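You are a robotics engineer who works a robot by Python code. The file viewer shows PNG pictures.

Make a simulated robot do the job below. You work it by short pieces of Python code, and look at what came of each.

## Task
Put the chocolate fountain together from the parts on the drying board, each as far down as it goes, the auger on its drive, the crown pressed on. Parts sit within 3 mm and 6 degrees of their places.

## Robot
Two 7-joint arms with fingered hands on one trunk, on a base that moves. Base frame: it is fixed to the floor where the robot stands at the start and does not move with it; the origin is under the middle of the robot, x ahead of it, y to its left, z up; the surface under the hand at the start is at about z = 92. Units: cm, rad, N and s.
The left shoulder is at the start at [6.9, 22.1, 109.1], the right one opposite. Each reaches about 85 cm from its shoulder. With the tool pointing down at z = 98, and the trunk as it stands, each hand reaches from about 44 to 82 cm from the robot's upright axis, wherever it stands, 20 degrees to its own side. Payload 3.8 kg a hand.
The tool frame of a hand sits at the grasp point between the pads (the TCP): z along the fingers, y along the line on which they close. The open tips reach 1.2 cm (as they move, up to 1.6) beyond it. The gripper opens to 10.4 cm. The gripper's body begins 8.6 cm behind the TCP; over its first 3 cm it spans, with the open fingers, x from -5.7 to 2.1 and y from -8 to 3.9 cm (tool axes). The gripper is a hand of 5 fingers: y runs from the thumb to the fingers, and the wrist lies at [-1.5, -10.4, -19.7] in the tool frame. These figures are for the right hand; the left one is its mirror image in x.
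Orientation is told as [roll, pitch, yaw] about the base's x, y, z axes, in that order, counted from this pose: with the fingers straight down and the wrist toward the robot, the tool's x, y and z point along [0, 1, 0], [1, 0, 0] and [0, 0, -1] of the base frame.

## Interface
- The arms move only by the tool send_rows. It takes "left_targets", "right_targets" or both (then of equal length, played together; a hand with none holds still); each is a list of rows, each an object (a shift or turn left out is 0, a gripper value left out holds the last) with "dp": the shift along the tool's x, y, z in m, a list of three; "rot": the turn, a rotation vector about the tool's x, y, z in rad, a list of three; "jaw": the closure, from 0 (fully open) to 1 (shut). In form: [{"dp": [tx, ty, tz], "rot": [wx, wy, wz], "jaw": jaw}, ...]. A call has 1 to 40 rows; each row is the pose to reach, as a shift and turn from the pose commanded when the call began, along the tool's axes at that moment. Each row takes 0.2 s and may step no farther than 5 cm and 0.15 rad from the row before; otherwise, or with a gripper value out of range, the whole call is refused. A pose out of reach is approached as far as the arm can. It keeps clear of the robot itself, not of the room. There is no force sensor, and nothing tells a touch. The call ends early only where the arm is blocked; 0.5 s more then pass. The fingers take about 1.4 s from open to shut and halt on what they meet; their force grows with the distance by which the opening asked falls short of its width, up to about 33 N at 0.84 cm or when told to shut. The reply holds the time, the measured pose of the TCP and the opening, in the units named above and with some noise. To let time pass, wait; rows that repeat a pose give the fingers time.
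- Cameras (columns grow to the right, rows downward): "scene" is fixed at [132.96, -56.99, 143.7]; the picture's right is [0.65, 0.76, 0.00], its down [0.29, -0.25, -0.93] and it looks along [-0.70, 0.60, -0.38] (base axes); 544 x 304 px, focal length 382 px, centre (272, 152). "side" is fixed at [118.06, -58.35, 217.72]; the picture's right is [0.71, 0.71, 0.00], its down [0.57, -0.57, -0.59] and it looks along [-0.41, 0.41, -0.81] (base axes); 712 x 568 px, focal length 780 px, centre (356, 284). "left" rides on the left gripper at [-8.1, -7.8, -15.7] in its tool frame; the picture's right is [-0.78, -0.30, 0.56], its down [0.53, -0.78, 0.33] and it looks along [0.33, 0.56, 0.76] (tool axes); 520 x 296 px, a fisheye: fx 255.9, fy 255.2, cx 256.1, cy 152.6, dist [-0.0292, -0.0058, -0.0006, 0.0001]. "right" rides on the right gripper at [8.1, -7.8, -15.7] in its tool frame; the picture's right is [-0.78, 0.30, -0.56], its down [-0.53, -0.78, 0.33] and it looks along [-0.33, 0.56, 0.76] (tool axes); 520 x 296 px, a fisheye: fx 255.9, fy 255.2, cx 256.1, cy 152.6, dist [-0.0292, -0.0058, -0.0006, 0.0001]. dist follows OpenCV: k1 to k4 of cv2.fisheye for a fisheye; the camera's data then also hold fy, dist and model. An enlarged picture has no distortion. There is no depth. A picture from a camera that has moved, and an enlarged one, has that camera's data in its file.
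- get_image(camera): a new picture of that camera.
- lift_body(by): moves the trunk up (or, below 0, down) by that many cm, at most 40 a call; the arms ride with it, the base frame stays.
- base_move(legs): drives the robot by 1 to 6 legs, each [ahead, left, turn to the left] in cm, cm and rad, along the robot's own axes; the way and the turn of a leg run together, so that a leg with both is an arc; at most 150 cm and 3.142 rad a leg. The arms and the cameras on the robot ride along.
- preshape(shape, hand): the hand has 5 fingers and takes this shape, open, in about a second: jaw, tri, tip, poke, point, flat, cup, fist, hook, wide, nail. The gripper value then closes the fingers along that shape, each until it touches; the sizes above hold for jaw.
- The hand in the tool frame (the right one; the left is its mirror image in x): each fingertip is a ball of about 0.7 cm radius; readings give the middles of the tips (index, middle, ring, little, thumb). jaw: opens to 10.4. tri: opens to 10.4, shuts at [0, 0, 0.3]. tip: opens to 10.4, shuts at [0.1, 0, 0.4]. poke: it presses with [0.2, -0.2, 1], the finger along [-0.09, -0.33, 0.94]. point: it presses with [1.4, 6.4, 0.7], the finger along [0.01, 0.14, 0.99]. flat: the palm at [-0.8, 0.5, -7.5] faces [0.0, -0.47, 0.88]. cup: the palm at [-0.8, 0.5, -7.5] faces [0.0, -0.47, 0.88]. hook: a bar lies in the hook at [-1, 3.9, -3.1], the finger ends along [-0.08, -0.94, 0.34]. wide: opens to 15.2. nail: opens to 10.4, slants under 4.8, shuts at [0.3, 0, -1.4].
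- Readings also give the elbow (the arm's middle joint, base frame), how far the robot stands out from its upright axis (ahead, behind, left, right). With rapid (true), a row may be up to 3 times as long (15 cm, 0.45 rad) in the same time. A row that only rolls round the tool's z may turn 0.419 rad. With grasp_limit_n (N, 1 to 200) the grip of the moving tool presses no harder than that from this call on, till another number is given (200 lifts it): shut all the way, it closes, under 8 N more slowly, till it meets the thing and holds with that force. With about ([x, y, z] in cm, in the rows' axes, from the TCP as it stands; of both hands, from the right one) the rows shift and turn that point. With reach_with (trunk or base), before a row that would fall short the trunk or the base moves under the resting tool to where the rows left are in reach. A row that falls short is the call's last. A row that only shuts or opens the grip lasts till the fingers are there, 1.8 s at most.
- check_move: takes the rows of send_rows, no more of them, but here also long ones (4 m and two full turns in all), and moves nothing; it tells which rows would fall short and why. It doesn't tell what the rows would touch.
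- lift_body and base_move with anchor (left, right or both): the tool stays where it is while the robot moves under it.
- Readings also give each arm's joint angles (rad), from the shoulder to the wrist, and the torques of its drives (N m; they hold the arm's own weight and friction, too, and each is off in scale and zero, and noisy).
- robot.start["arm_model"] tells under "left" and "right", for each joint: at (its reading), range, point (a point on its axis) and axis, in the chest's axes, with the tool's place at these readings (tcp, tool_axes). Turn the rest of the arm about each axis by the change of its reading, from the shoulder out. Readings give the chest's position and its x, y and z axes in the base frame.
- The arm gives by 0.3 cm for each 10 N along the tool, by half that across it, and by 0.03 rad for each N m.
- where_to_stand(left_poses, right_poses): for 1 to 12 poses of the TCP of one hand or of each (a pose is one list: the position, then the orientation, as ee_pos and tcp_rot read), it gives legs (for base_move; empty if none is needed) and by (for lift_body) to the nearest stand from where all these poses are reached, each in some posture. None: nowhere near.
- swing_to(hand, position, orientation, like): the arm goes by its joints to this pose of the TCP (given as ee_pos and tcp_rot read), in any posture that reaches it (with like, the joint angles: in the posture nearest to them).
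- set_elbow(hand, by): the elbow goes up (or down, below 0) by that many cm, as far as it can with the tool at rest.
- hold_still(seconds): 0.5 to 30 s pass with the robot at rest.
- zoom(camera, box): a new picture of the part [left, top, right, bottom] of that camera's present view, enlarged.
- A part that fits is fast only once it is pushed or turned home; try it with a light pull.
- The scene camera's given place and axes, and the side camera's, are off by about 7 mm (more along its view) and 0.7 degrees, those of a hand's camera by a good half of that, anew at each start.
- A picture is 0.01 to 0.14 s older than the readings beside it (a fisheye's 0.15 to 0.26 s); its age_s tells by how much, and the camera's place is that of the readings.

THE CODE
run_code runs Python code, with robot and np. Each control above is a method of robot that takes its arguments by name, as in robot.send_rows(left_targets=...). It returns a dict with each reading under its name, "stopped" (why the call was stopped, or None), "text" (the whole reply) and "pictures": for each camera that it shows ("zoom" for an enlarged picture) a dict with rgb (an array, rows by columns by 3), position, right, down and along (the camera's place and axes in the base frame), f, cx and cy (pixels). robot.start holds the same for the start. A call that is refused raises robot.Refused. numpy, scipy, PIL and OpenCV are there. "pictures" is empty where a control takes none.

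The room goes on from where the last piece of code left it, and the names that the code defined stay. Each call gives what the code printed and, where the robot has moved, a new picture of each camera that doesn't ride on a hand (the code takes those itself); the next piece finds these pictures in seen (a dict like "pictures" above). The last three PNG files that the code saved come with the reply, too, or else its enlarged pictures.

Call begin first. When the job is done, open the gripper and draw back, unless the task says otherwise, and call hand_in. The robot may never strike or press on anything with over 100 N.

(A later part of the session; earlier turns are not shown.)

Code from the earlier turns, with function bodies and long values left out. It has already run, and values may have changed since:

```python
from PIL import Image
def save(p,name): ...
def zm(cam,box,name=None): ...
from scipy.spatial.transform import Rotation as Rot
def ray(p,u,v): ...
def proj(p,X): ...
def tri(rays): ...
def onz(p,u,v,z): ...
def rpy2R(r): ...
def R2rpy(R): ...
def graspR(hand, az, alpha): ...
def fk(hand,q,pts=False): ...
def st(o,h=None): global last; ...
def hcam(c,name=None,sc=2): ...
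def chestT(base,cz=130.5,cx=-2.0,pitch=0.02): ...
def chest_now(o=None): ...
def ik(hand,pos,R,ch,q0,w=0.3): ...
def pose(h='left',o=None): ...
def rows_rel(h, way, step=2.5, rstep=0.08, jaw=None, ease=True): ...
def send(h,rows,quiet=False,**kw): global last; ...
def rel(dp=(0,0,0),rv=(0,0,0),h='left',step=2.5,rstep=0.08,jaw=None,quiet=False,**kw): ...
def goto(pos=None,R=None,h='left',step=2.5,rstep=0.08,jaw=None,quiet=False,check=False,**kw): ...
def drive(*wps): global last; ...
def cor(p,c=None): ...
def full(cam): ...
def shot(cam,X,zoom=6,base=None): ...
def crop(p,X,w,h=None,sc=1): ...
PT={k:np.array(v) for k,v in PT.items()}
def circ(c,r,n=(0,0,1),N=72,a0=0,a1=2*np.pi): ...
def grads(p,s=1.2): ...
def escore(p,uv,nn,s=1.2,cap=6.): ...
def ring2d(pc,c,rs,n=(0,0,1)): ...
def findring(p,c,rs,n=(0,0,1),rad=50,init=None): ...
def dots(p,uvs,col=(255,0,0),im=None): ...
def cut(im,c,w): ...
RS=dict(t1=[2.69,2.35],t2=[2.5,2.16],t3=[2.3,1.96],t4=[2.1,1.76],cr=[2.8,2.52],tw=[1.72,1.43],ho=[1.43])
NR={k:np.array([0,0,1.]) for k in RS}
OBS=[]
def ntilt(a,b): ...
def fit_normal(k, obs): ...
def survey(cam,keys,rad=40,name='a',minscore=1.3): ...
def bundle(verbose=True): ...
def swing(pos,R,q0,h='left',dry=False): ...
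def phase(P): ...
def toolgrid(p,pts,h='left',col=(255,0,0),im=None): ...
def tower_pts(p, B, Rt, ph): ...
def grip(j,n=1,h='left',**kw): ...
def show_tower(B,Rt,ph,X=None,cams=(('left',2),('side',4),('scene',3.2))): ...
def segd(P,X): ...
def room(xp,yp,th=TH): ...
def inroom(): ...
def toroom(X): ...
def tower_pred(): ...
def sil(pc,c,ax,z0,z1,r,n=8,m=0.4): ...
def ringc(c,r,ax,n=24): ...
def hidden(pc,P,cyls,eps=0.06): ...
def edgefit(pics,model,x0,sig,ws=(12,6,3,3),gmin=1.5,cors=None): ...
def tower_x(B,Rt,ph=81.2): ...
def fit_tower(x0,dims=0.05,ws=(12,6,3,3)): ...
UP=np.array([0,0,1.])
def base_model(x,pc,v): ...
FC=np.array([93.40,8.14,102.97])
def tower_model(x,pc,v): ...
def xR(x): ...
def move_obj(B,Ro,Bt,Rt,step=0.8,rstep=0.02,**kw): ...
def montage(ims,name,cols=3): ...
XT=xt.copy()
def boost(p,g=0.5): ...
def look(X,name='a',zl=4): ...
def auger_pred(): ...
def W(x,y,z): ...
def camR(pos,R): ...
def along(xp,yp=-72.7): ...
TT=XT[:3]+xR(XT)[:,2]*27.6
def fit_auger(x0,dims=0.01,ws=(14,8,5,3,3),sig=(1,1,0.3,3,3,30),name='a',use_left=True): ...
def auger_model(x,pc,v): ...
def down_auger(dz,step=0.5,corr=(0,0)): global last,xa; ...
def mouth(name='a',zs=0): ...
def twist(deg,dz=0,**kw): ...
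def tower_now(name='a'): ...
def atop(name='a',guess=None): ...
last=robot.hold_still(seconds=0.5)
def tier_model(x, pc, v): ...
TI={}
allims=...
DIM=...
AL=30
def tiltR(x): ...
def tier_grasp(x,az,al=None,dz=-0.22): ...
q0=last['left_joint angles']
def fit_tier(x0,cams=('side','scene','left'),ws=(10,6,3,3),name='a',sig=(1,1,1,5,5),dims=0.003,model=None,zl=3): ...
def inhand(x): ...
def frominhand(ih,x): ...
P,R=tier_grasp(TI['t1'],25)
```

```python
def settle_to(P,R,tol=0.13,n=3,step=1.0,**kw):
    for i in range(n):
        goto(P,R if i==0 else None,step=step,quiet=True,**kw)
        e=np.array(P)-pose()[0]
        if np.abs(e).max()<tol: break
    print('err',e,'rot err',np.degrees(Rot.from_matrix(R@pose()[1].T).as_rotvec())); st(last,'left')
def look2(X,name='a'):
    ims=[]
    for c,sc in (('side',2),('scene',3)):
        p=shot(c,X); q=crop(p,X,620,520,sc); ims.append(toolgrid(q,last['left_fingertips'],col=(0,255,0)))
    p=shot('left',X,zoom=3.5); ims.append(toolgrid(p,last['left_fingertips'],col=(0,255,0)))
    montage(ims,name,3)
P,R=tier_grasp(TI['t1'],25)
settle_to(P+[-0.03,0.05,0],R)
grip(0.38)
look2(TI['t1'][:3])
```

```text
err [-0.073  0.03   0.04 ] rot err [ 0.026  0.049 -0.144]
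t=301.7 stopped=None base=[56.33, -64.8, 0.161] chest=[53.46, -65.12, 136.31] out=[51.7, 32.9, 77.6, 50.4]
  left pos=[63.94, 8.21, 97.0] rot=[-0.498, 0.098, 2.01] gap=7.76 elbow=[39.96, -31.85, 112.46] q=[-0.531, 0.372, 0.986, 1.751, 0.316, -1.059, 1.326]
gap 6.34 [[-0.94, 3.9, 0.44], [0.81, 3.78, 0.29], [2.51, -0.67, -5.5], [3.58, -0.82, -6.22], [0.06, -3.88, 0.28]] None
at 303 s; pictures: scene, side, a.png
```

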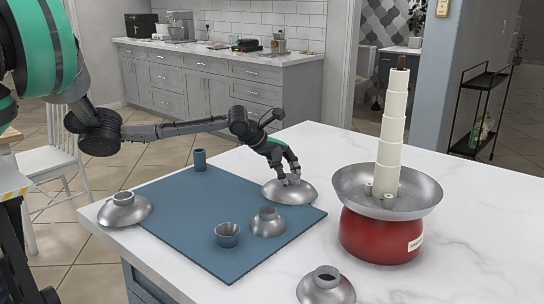

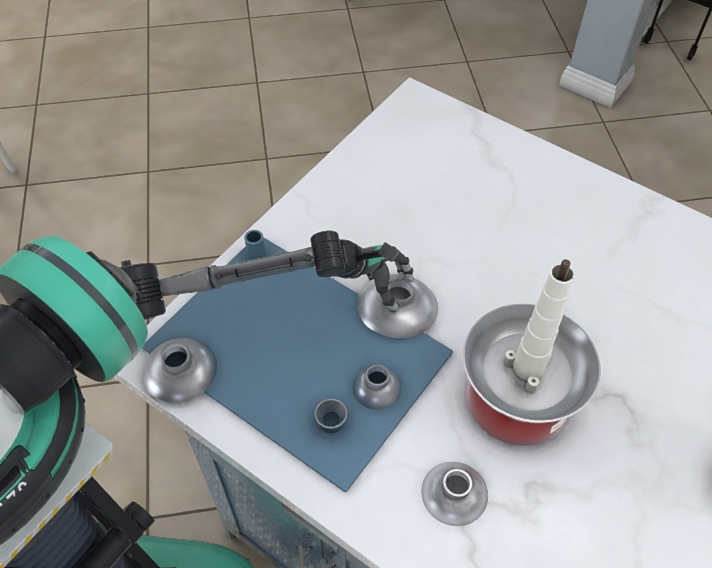

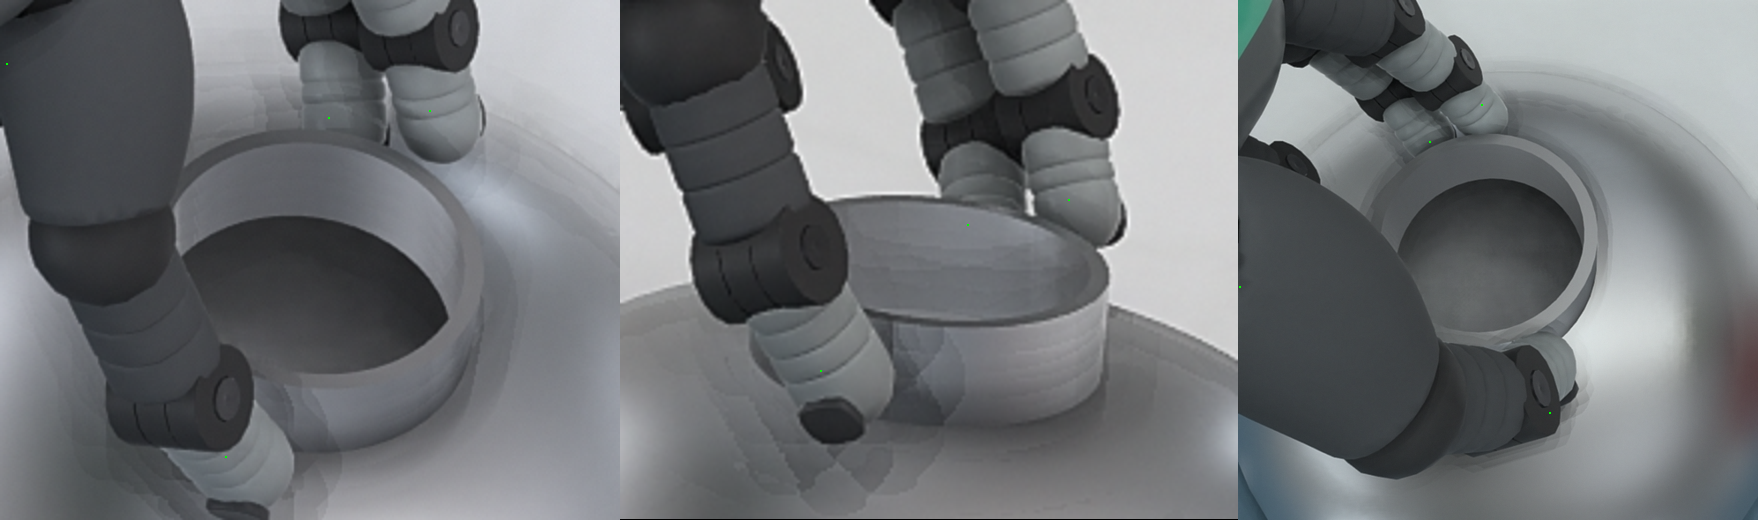

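```python
grip(1.0,grasp_limit_n=5)
grip(1.0,2,grasp_limit_n=14)
ih=inhand(TI['t1']); print(ih)
rel([0,0,3],step=0.6); print(last['left_fingertips'])
x=fit_tier(frominhand(ih,TI['t1']),cams=('side','scene'),name='b',ws=(16,10,6,3,3)); ih=inhand(x); print(ih)
look2(x[:3])
```

```text
gap 5.1 [[-0.76, 2.83, 0.38], [0.79, 3.12, 0.48], [2.51, -0.67, -5.5], [3.58, -0.82, -6.22], [-0.03, -3.83, 0.33]] None
gap 4.7 [[-0.86, 2.58, 0.41], [0.83, 2.85, 0.48], [2.48, -0.75, -5.56], [3.58, -0.82, -6.22], [0.0, -3.75, 0.36]] None
(array([-0.118, -0.087,  0.115]), array([-0.504,  0.004, -0.864]))
t=306.8 stopped=None base=[56.33, -64.8, 0.161] chest=[53.51, -65.17, 136.21] out=[51.7, 32.9, 76.6, 50.3]
  left pos=[64.02, 8.34, 100.17] rot=[-0.5, 0.1, 2.011] gap=4.46 elbow=[39.61, -31.36, 113.68] q=[-0.557, 0.4, 1.026, 1.815, 0.358, -1.134, 1.332]
[[-0.87, 2.61, 0.5], [0.87, 2.59, 0.37], [2.58, -0.48, -6.56], [3.75, -0.49, -6.99], [0.03, -3.58, 0.25]]
x [ 64.445   8.043 100.094  -6.06   -3.468] sd [0.012 0.015 0.023 0.127 0.125] (333, 0.27282938856931577)
(array([-0.168, -0.44 ,  0.23 ]), array([-0.471,  0.021, -0.882]))
at 307 s; pictures: scene, side, b.png, a.png
```

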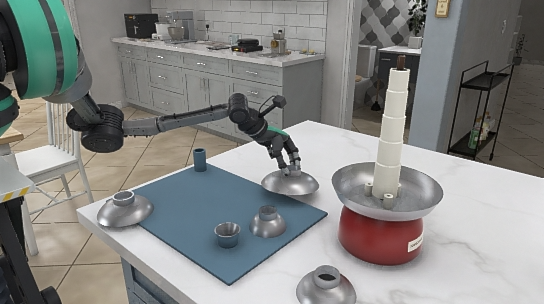

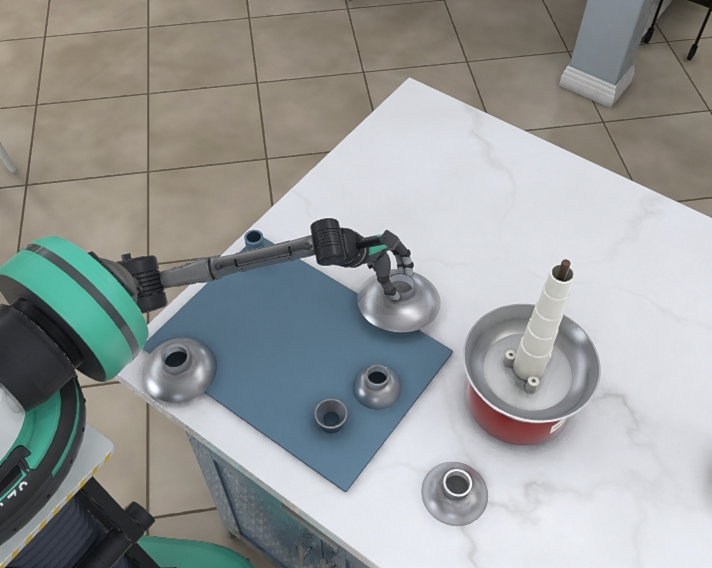

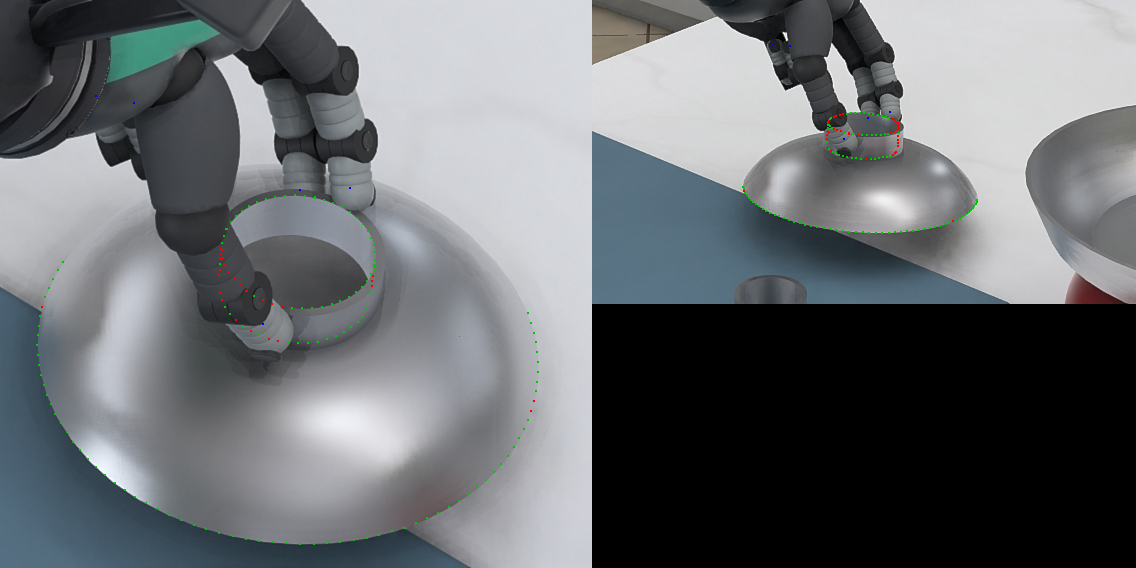

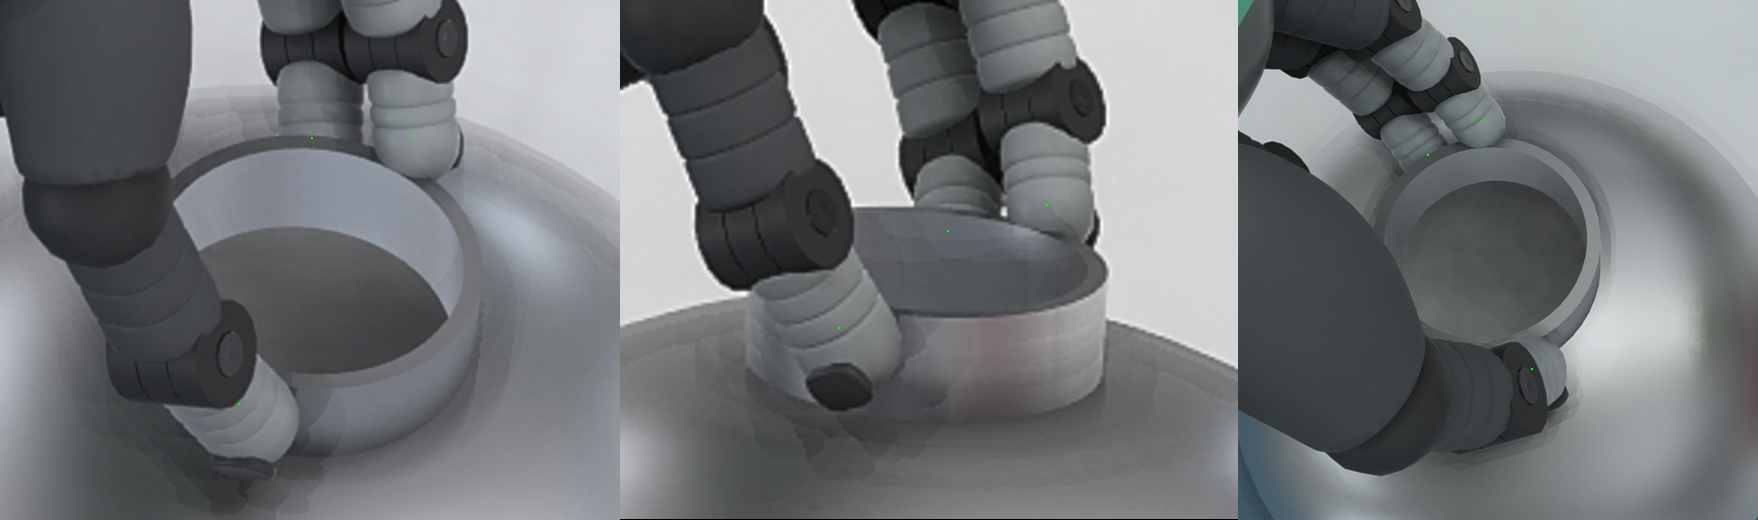

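```python
_ef=edgefit
def edgefit2(pics,model,x0,sig,ws=(12,6,3,3),**kw):
    x0=np.array(x0,float); sig=np.array(sig,float); fr=sig>0.0051
    def m(y,pc,v):
        x=x0.copy(); x[fr]=y; return model(x,pc,v)
    y,sd,ims,q=_ef(pics,m,x0[fr],sig[fr],ws,**kw)
    x=x0.copy(); x[fr]=y; s=np.zeros(len(x)); s[fr]=sd
    return x,s,ims,q
edgefit=edgefit2
x[5:]=DIM['t1']
def level_to(x,C,daz=0,step=2,rstep=0.05,check=False,**kw):
    P,R=pose(); n=tiltR(x)[:,2]; rv=np.cross(n,UP); dR=Rot.from_euler('z',daz,degrees=True).as_matrix()@Rot.from_rotvec(rv).as_matrix()
    return goto(np.array(C)+dR@(P-x[:3]),dR@R,step=step,rstep=rstep,check=check,**kw)
x=fit_tier(x,cams=('side','scene'),name=None); ih=inhand(x); print(ih)
level_to(x,x[:3]+[2,0,10],step=1.2,rstep=0.02)
last=robot.hold_still(seconds=2)
x=fit_tier(frominhand(ih,x),cams=('side','scene','left'),ws=(16,10,6,3,3)); ih=inhand(x); print(ih,last['left_fingertips'])
print(level_to(x,[74,6,139.5],daz=-15,check=True))
```

```text
x [ 64.445   8.05  100.085  -6.2    -3.559] sd [0.01  0.011 0.017 0.113 0.103] (340, 0.2651019988664067)
(array([-0.167, -0.433,  0.238]), array([-0.471,  0.024, -0.882]))
t=309.5 stopped=None base=[56.33, -64.8, 0.161] chest=[53.51, -65.17, 136.16] out=[51.7, 32.9, 76.0, 50.3]
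  left pos=[66.05, 8.27, 110.07] rot=[-0.487, -0.025, 2.015] gap=4.43 elbow=[40.15, -28.51, 114.79] q=[-0.552, 0.506, 1.079, 2.004, 0.293, -1.368, 1.374]
x [ 66.538   7.912 110.181   0.514   0.087] sd [0.008 0.01  0.015 0.117 0.119] (421, 0.39964858916809065)
(array([-0.348, -0.517,  0.09 ]), array([-0.466,  0.016, -0.885])) [[-0.79, 2.54, 0.42], [0.8, 2.64, 0.39], [2.56, -0.37, -6.51], [3.75, -0.49, -6.99], [0.14, -3.64, 0.25]]
every row is in reach
left fingertips at the last pose, as now bent (base frame): [[73.8, 9.1, 139.5], [72.5, 8.8, 138.8], [68.3, 4.9, 144.0], [67.1, 4.6, 143.9], [74.1, 2.8, 139.1]]
at 311 s; pictures: scene, side, a.png
```

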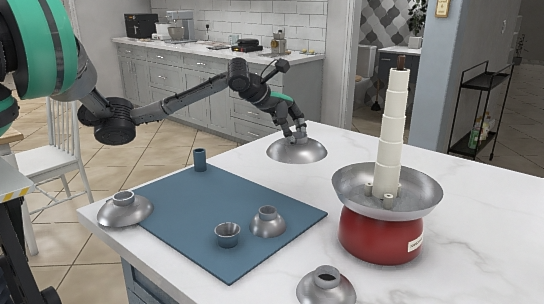

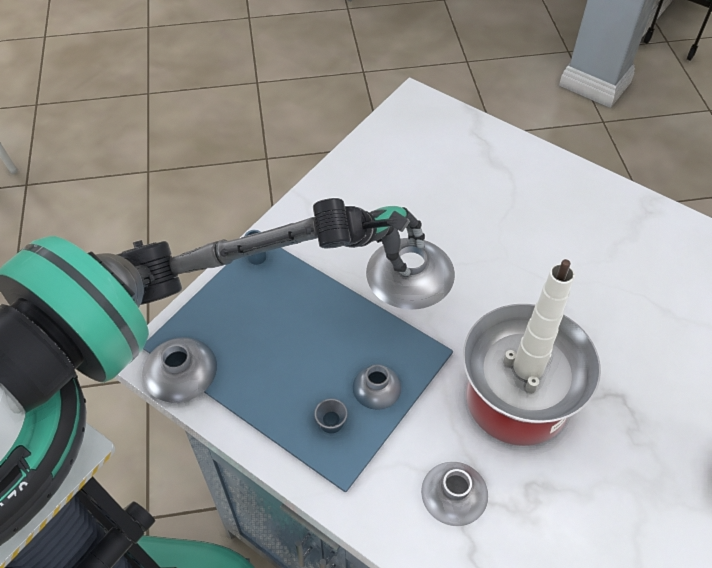

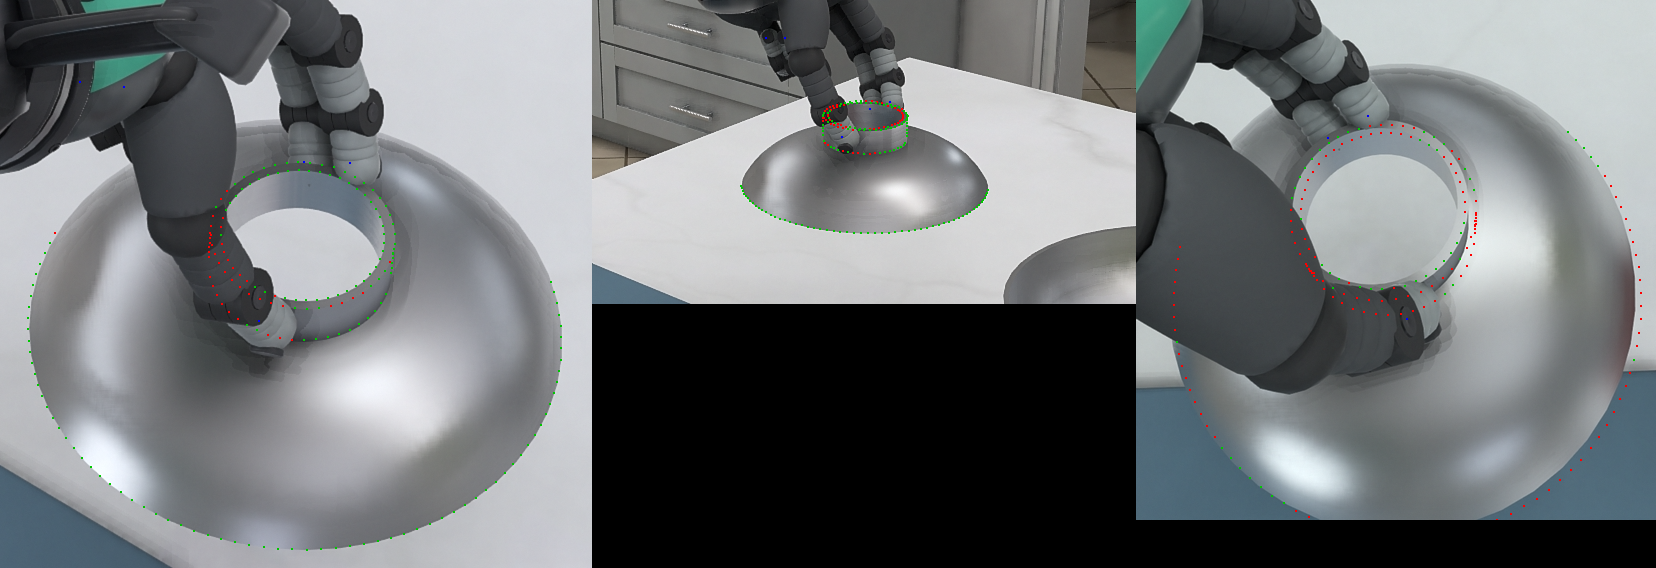

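```python
level_to(x,[74,6,139.5],daz=-15,step=2.5)
x=frominhand(ih,x)
print(level_to(x,[*TT[:2],139.5],check=True).split('\n')[0])
level_to(x,[*TT[:2],139.5],step=1.8)
x=fit_tier(frominhand(ih,x),cams=('side','scene'),ws=(20,12,6,3,3)); ih=inhand(x); print(ih)
```

```text
t=314.8 stopped=None base=[56.33, -64.8, 0.161] chest=[53.51, -65.17, 136.24] out=[51.8, 32.9, 73.6, 50.4]
  left pos=[73.33, 6.38, 139.43] rot=[-0.491, -0.022, 1.75] gap=4.39 elbow=[47.78, -14.63, 129.31] q=[-0.347, 1.225, 1.319, 1.817, 0.728, -1.887, 1.187]
every row is in reach
t=317.7 stopped=None base=[56.33, -64.8, 0.161] chest=[53.47, -65.14, 136.32] out=[51.8, 32.9, 72.5, 50.4]
  left pos=[92.99, 8.53, 139.29] rot=[-0.484, -0.015, 1.749] gap=4.31 elbow=[55.84, -14.3, 142.95] q=[-0.606, 1.805, 0.984, 1.295, 1.035, -1.461, 1.567]
x [ 93.425   8.139 139.344  -0.983   1.059] sd [0.006 0.01  0.01  0.092 0.078] (275, 0.4824739066116415)
(array([-0.346, -0.461,  0.113]), array([-0.484,  0.029, -0.875]))
at 318 s; pictures: scene, side, a.png
```

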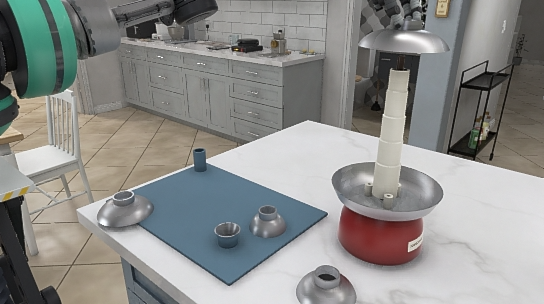

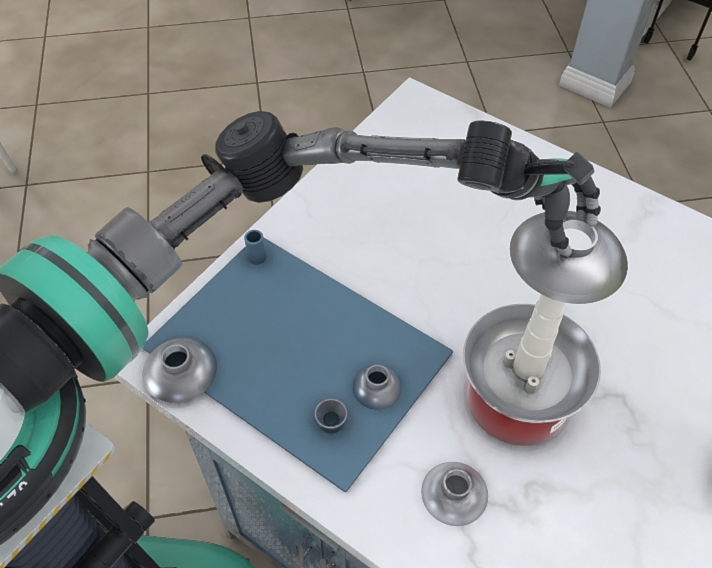

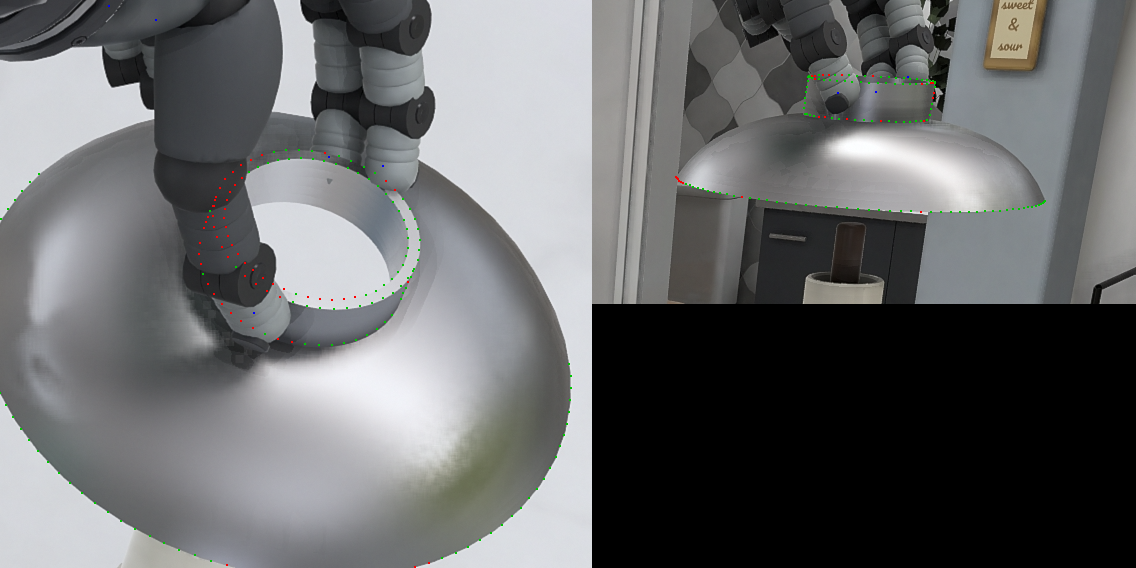

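```python
def fit_tier(x0,cams=('side','scene'),name='a',model=None,multi=True,sig=(1,1,1,5,5)):
    model=model or tier_model; pics=[]
    for c in cams:
        p=shot(c,x0[:3]-[0,0,2.3],zoom={'side':4.5 if x0[8]>6.5 and x0[2]>115 else 6,'scene':4 if x0[8]>6.5 else 5,'left':3,'right':5}[c])
        if p is not None: pics.append(p)
    d=np.array([-0.4,0.9,0]); best=None
    starts=[(0,(8,5,3,2))]+([(s,(5,3,2)) for s in (-0.6,-0.3,0.3,0.6)]+[(0,(20,12,6,3,2))] if multi else [])
    for s,ws in starts:
        y=x0.copy(); y[:3]+=d*s+[0,0,-0.1*s]
        x,sd,ims,q=edgefit(pics,model,y,list(sig)+[0]*(len(x0)-5),ws)
        sc=0
        for p in pics:
            pc=cor(p); P,T,vis=model(x,pc,True); uv=proj(pc,P); t=proj(pc,P+T*0.02)-uv; t/=np.linalg.norm(t,axis=1)[:,None]+1e-12
            sc+=escore(p,uv[vis],np.stack([t[:,1],-t[:,0]],1)[vis],1.0).sum()
        if best is None or sc>best[0]: best=(sc,x,sd,ims,q)
    sc,x,sd,ims,q=best
    print('x',x[:5],'sd',sd[:5],q,round(sc))
    for p,im in zip(pics,ims): toolgrid(p,last['left_fingertips'],col=(0,0,255),im=im)
    if name: montage([im.resize((816,456),Image.LANCZOS) if p['cam']=='scene' else im for p,im in zip(pics,ims)],name,3)
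    return x
x=fit_tier(x); ih=inhand(x); print(ih)
print(goto(pose()[0]-[0,0,26],check=True,step=1))
hcam('left')
```

```text
x [ 93.417   8.15  139.337  -1.014   1.003] sd [0.006 0.009 0.009 0.089 0.072] (291, 0.2569565547746191) 686
(array([-0.337, -0.449,  0.117]), array([-0.483,  0.029, -0.875]))
every row is in reach
left fingertips at the last pose, as now bent (base frame): [[93.4, 11.1, 113.5], [92.0, 10.8, 112.7], [87.9, 7.0, 118.0], [86.7, 6.7, 117.9], [93.8, 4.9, 113.1]]
at 318 s; pictures: scene, side, a.png, left.png
```

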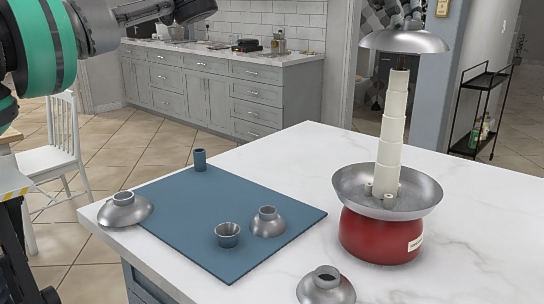

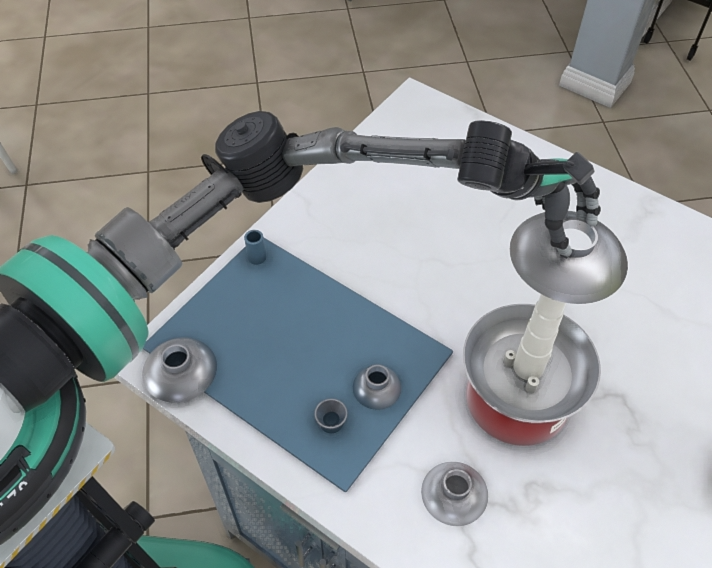

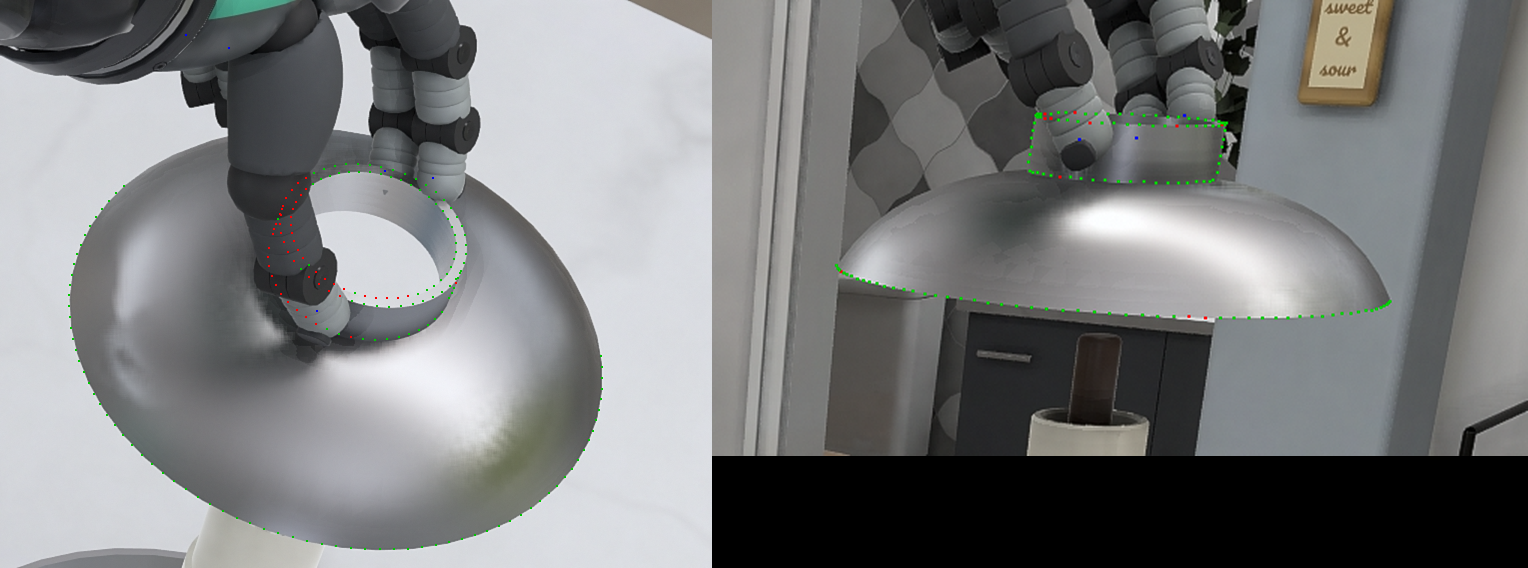

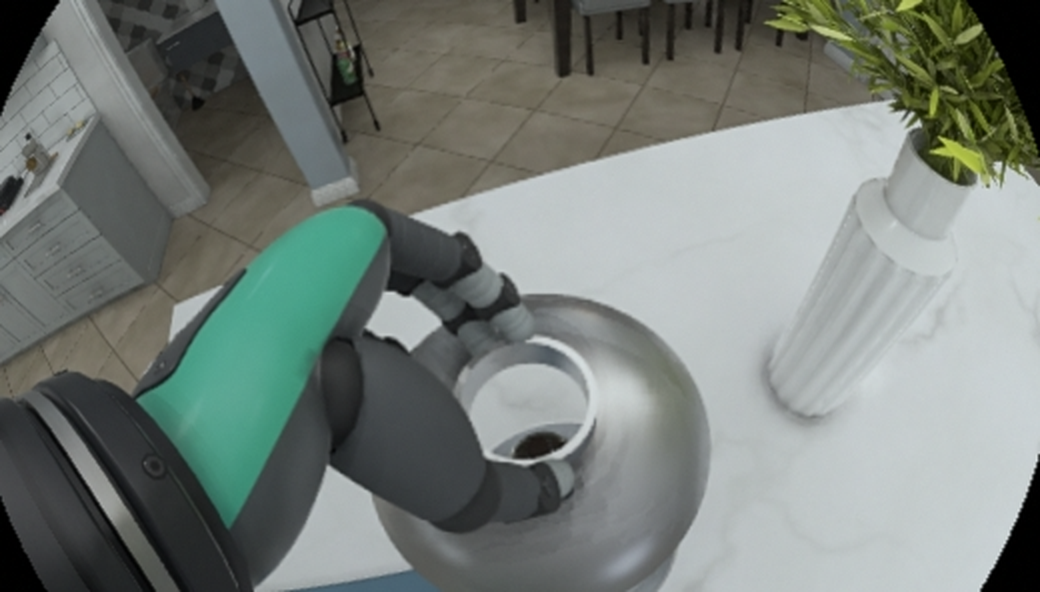

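```python
def axis_at(z): return np.r_[XT[:2]+(TT[:2]-XT[:2])*(z-XT[2])/27.6,z]
def step_to(z,level=True,step=0.6,name='a',lat=1.0,fit=True,multi=False):
    global x,ih,last
    tgt=axis_at(z); P,R=pose(); n=tiltR(x)[:,2]
    dR=Rot.from_rotvec(np.cross(n,UP)*(0.8 if level and np.hypot(*x[3:5])>0.8 else 0)).as_matrix()
    cb=x[:3]-n*1.5   # centre low in the collar
    tb=np.r_[cb[:2]+lat*(tgt[:2]-cb[:2]),z-1.5]
    d=tb+dR@(P-cb)-P
    rows=rows_rel('left',[([d[0],d[1],0],dR),(d,dR)],step,0.01)
    send('left',rows,quiet=True); st(last,'left')
    if fit:
        x=fit_tier(frominhand(ih,x),name=name,multi=multi); ih=inhand(x)
        n=tiltR(x)[:,2]; print('off',(x[:3]-n*1.5-axis_at(x[2]-1.5))[:2],'inhand',ih[0],'alpha %.1f'%np.degrees(np.arctan2(-ih[1][0],-ih[1][2])))
step_to(133.5,step=0.8,name=None)
step_to(129.5)
```

```text
t=320.5 stopped=None base=[56.33, -64.8, 0.161] chest=[53.47, -65.14, 136.32] out=[51.8, 32.9, 72.4, 50.4]
  left pos=[92.98, 8.39, 133.54] rot=[-0.495, -0.023, 1.751] gap=4.31 elbow=[54.46, -13.53, 140.12] q=[-0.632, 1.702, 0.923, 1.419, 0.97, -1.389, 1.662]
x [ 93.482   8.072 133.65   -0.338   0.471] sd [0.006 0.008 0.008 0.085 0.077] (342, 0.2781566941313835) 756
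off [0.081 0.007] inhand [-0.441 -0.4    0.103] alpha 28.9
t=323.0 stopped=None base=[56.33, -64.8, 0.161] chest=[53.47, -65.14, 136.32] out=[51.8, 32.9, 72.4, 50.4]
  left pos=[92.87, 8.31, 129.42] rot=[-0.495, -0.023, 1.749] gap=4.27 elbow=[53.64, -13.58, 138.67] q=[-0.66, 1.648, 0.874, 1.477, 0.93, -1.333, 1.723]
x [ 93.412   8.018 129.492  -0.202   0.404] sd [0.006 0.009 0.009 0.1   0.086] (326, 0.25570995761087917) 730
off [ 0.016 -0.053] inhand [-0.462 -0.382  0.158] alpha 28.8
at 323 s; pictures: scene, side, a.png
```

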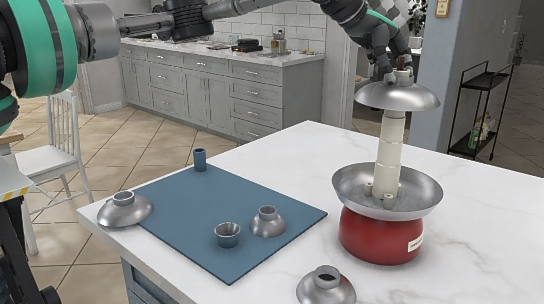

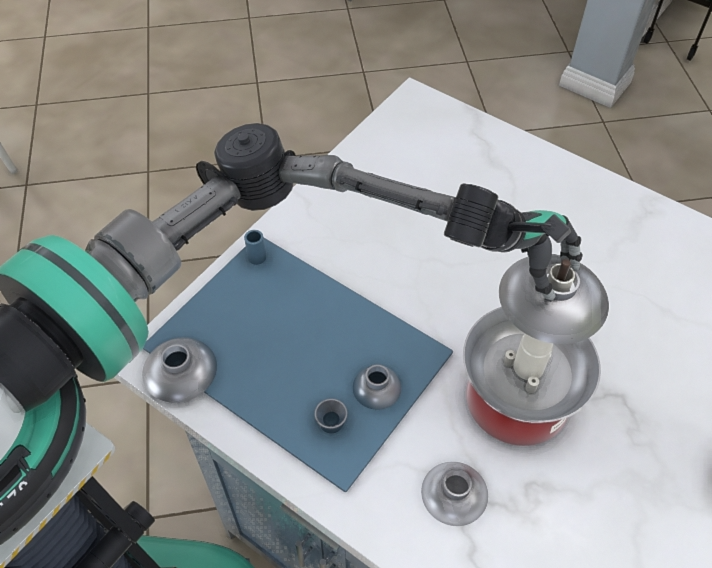

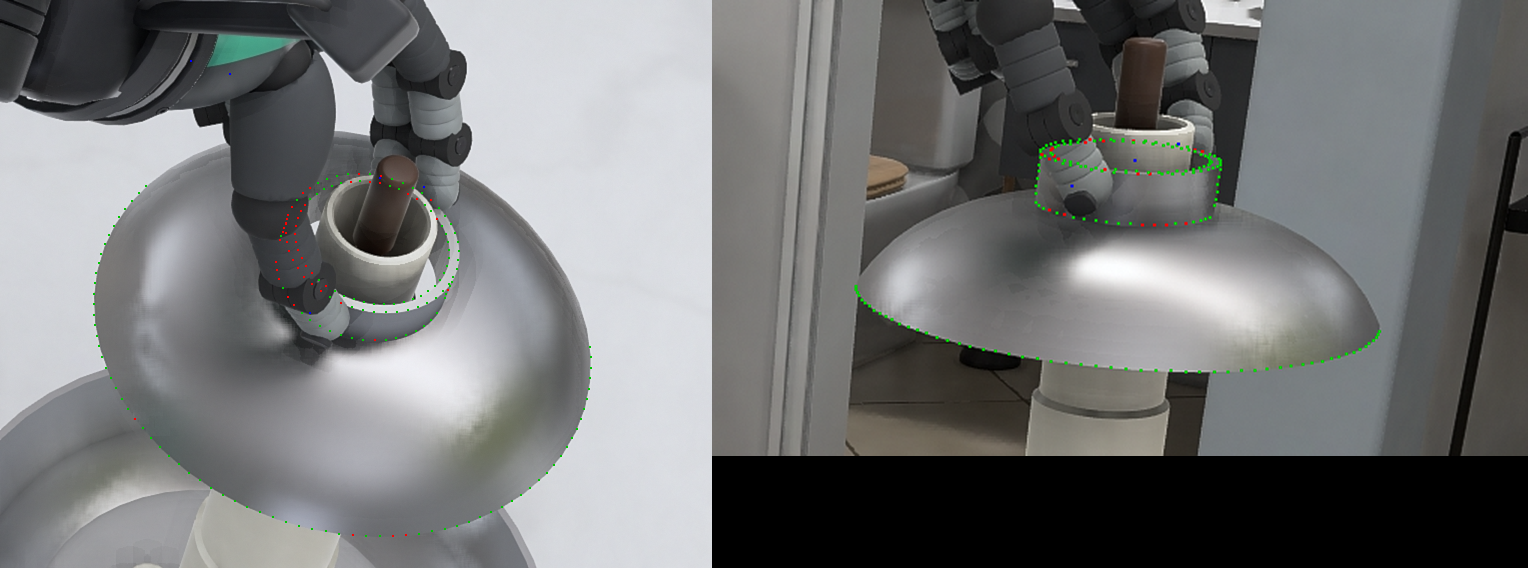

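```python
step_to(124.5,name=None)
step_to(119.5)
p=shot('left',pose()[0]+[0,0,5],zoom=1.8); save(p,'b.png')
```

```text
t=325.8 stopped=None base=[56.33, -64.8, 0.161] chest=[53.47, -65.13, 136.32] out=[51.8, 32.9, 72.5, 50.4]
  left pos=[92.95, 8.5, 124.34] rot=[-0.495, -0.023, 1.749] gap=4.27 elbow=[53.18, -13.48, 137.37] q=[-0.703, 1.609, 0.805, 1.508, 0.89, -1.244, 1.803]
x [ 93.441   8.128 124.387  -0.328   0.486] sd [0.006 0.01  0.011 0.109 0.093] (303, 0.2702482660382108) 619
off [0.046 0.043] inhand [-0.394 -0.452  0.148] alpha 28.9
t=328.6 stopped=None base=[56.33, -64.8, 0.161] chest=[53.48, -65.14, 136.32] out=[51.8, 32.9, 72.4, 50.4]
  left pos=[92.97, 8.38, 119.54] rot=[-0.495, -0.023, 1.749] gap=4.27 elbow=[52.77, -13.46, 136.7] q=[-0.756, 1.599, 0.728, 1.522, 0.855, -1.15, 1.897]
x [ 93.495   8.024 119.553  -0.318   0.496] sd [0.007 0.011 0.014 0.138 0.101] (277, 0.2569284133014338) 598
off [ 0.103 -0.072] inhand [-0.41  -0.443  0.195] alpha 28.9
at 329 s; pictures: scene, side, a.png, b.png
```

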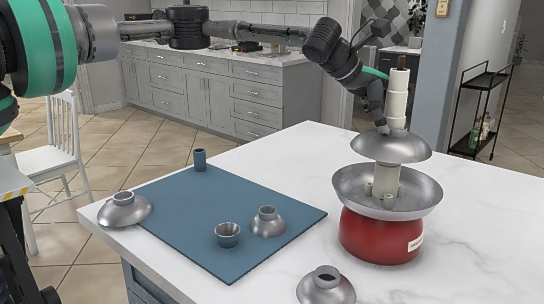

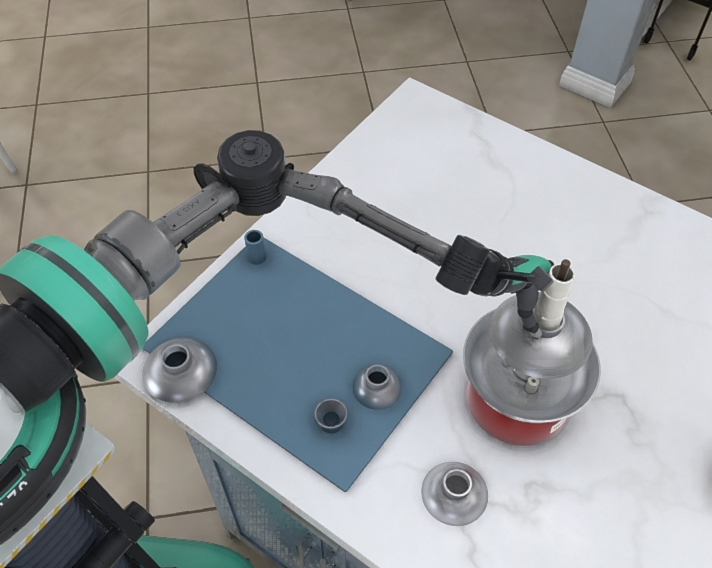

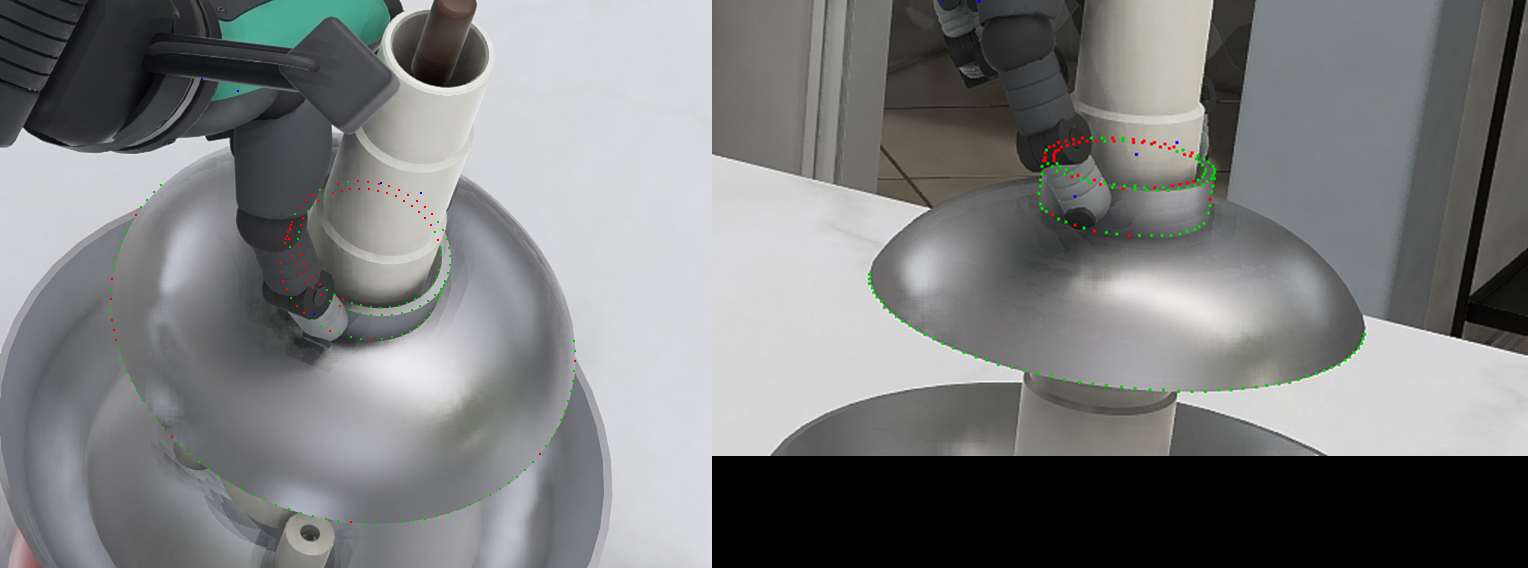

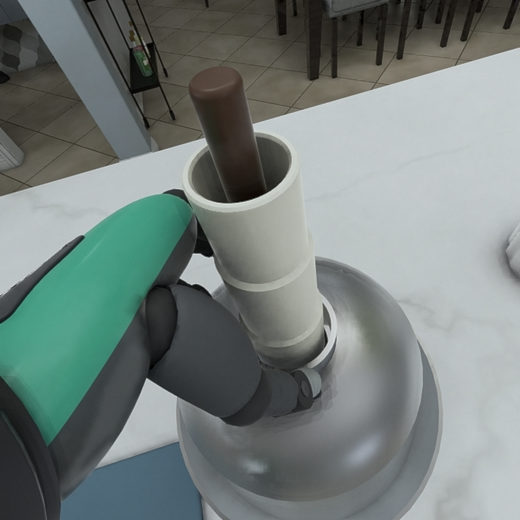

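```python
def tower_top(zlo=120):
    def m(y,pc,v):
        xx=XT.copy(); xx[3:5]=y[:2]; xx[2]=y[2]; P,T,vis=tower_model(xx,pc,v)
        if v: vis&=P[:,2]>zlo
        return P,T,vis
    pics=[shot('side',TT-[0,0,3]),shot('scene',TT-[0,0,3])]
    y,sd,ims,q=edgefit(pics,m,np.r_[XT[3:5],XT[2]],[3,3,0.5],(12,6,3,3))
    xx=XT.copy(); xx[3:5]=y[:2]; xx[2]=y[2]; top=xx[:3]+xR(xx)[:,2]*27.6; print('  tower top shift',top-TT,q); return top-TT
for z in (118.6,117.2,115.5):
    step_to(z,step=0.3,level=False,lat=0.7); d=tower_top()
    if np.hypot(*x[3:5])>2.5 or np.linalg.norm(d)>0.4 or x[2]-z>0.4: print('STOP'); break
```

```text
t=330.3 stopped=None base=[56.33, -64.8, 0.161] chest=[53.47, -65.13, 136.32] out=[51.8, 32.9, 72.4, 50.4]
  left pos=[92.9, 8.48, 118.76] rot=[-0.495, -0.023, 1.749] gap=4.27 elbow=[52.59, -13.54, 136.59] q=[-0.763, 1.592, 0.714, 1.527, 0.845, -1.136, 1.913]
x [ 93.343   7.995 118.631  -0.375   0.563] sd [0.007 0.013 0.017 0.151 0.105] (271, 0.267850206511546) 591
off [-0.05  -0.105] inhand [-0.252 -0.559  0.269] alpha 29.0
  tower top shift [ 0.001  0.04  -0.027] (148, 0.25840443910872846)
t=332.3 stopped=None base=[56.33, -64.8, 0.161] chest=[53.46, -65.14, 136.32] out=[51.8, 32.9, 72.6, 50.4]
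  left pos=[92.89, 8.68, 117.18] rot=[-0.495, -0.023, 1.749] gap=4.27 elbow=[52.94, -13.5, 136.52] q=[-0.782, 1.602, 0.686, 1.515, 0.841, -1.098, 1.943]
x [ 93.387   8.164 117.215  -0.254   0.435] sd [0.007 0.013 0.017 0.158 0.103] (261, 0.2560849660682018) 562
off [-0.002  0.064] inhand [-0.373 -0.595  0.146] alpha 28.8
  tower top shift [-0.     0.035 -0.028] (146, 0.25288397716248845)
t=334.3 stopped=None base=[56.33, -64.8, 0.161] chest=[53.46, -65.13, 136.32] out=[51.8, 32.9, 72.5, 50.4]
  left pos=[92.89, 8.52, 115.57] rot=[-0.495, -0.023, 1.749] gap=4.27 elbow=[53.06, -13.68, 136.62] q=[-0.806, 1.613, 0.656, 1.51, 0.831, -1.058, 1.986]
x [ 93.418   8.13  115.512  -0.278   0.347] sd [0.007 0.012 0.015 0.142 0.106] (285, 0.2543736203659593) 589
off [0.033 0.026] inhand [-0.374 -0.479  0.256] alpha 28.8
  tower top shift [ 0.011  0.029 -0.026] (146, 0.25453015570338244)
at 334 s; pictures: scene, side, a.png
```

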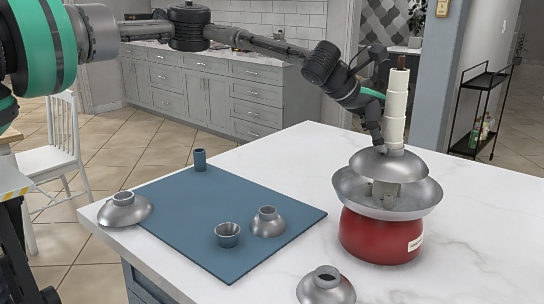

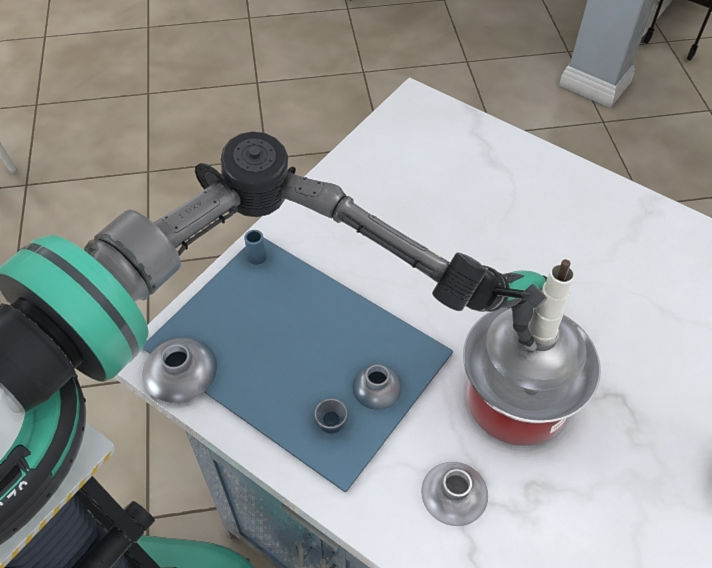

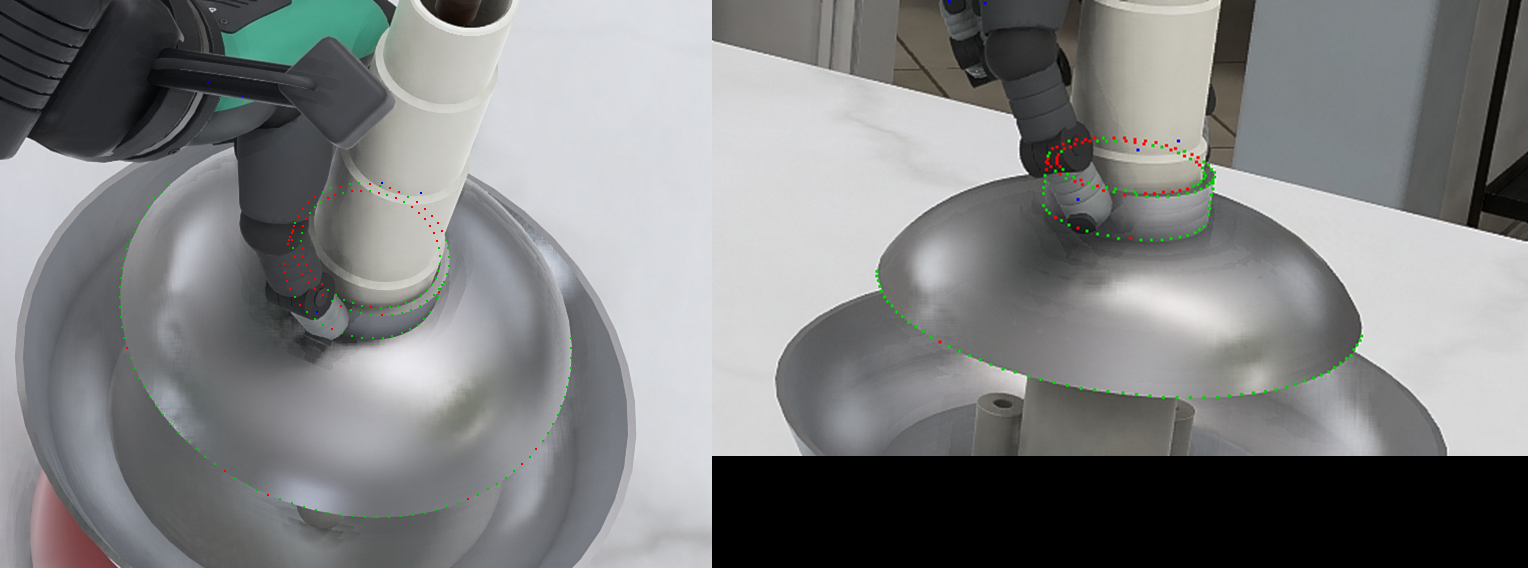

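```python
for z in (114.0,113.4,112.9):
    step_to(z,step=0.25,level=False,lat=0.0); d=tower_top()
    if np.hypot(*x[3:5])>2.5 or np.linalg.norm(d)>0.4 or x[2]-z>0.2: print('STOP'); break
```

```text
t=336.6 stopped=None base=[56.33, -64.8, 0.161] chest=[53.46, -65.14, 136.32] out=[51.8, 32.9, 72.5, 50.4]
  left pos=[92.7, 8.42, 113.97] rot=[-0.495, -0.023, 1.749] gap=4.27 elbow=[53.54, -13.12, 136.84] q=[-0.831, 1.627, 0.627, 1.501, 0.824, -1.021, 2.028]
x [ 93.433   8.088 113.939  -0.283   0.38 ] sd [0.006 0.011 0.015 0.139 0.09 ] (249, 0.25962055651669524) 544
off [ 0.049 -0.02 ] inhand [-0.573 -0.458  0.333] alpha 28.8
  tower top shift [ 0.035  0.019 -0.024] (147, 0.25857711858086585)
t=337.7 stopped=None base=[56.33, -64.8, 0.161] chest=[53.44, -65.18, 136.32] out=[51.7, 32.9, 72.6, 50.4]
  left pos=[92.96, 8.55, 113.42] rot=[-0.499, -0.024, 1.748] gap=4.27 elbow=[53.75, -13.19, 136.67] q=[-0.841, 1.635, 0.616, 1.492, 0.824, -1.002, 2.042]
x [ 93.778   7.919 113.66   -0.113  -0.325] sd [0.009 0.017 0.021 0.224 0.141] (182, 0.45507918888049187) 338
off [ 0.412 -0.185] inhand [-0.733 -0.76   0.106] alpha 28.3
  tower top shift [ 0.042  0.038 -0.025] (150, 0.28030185758580817)
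STOP
at 338 s; pictures: scene, side, a.png
```

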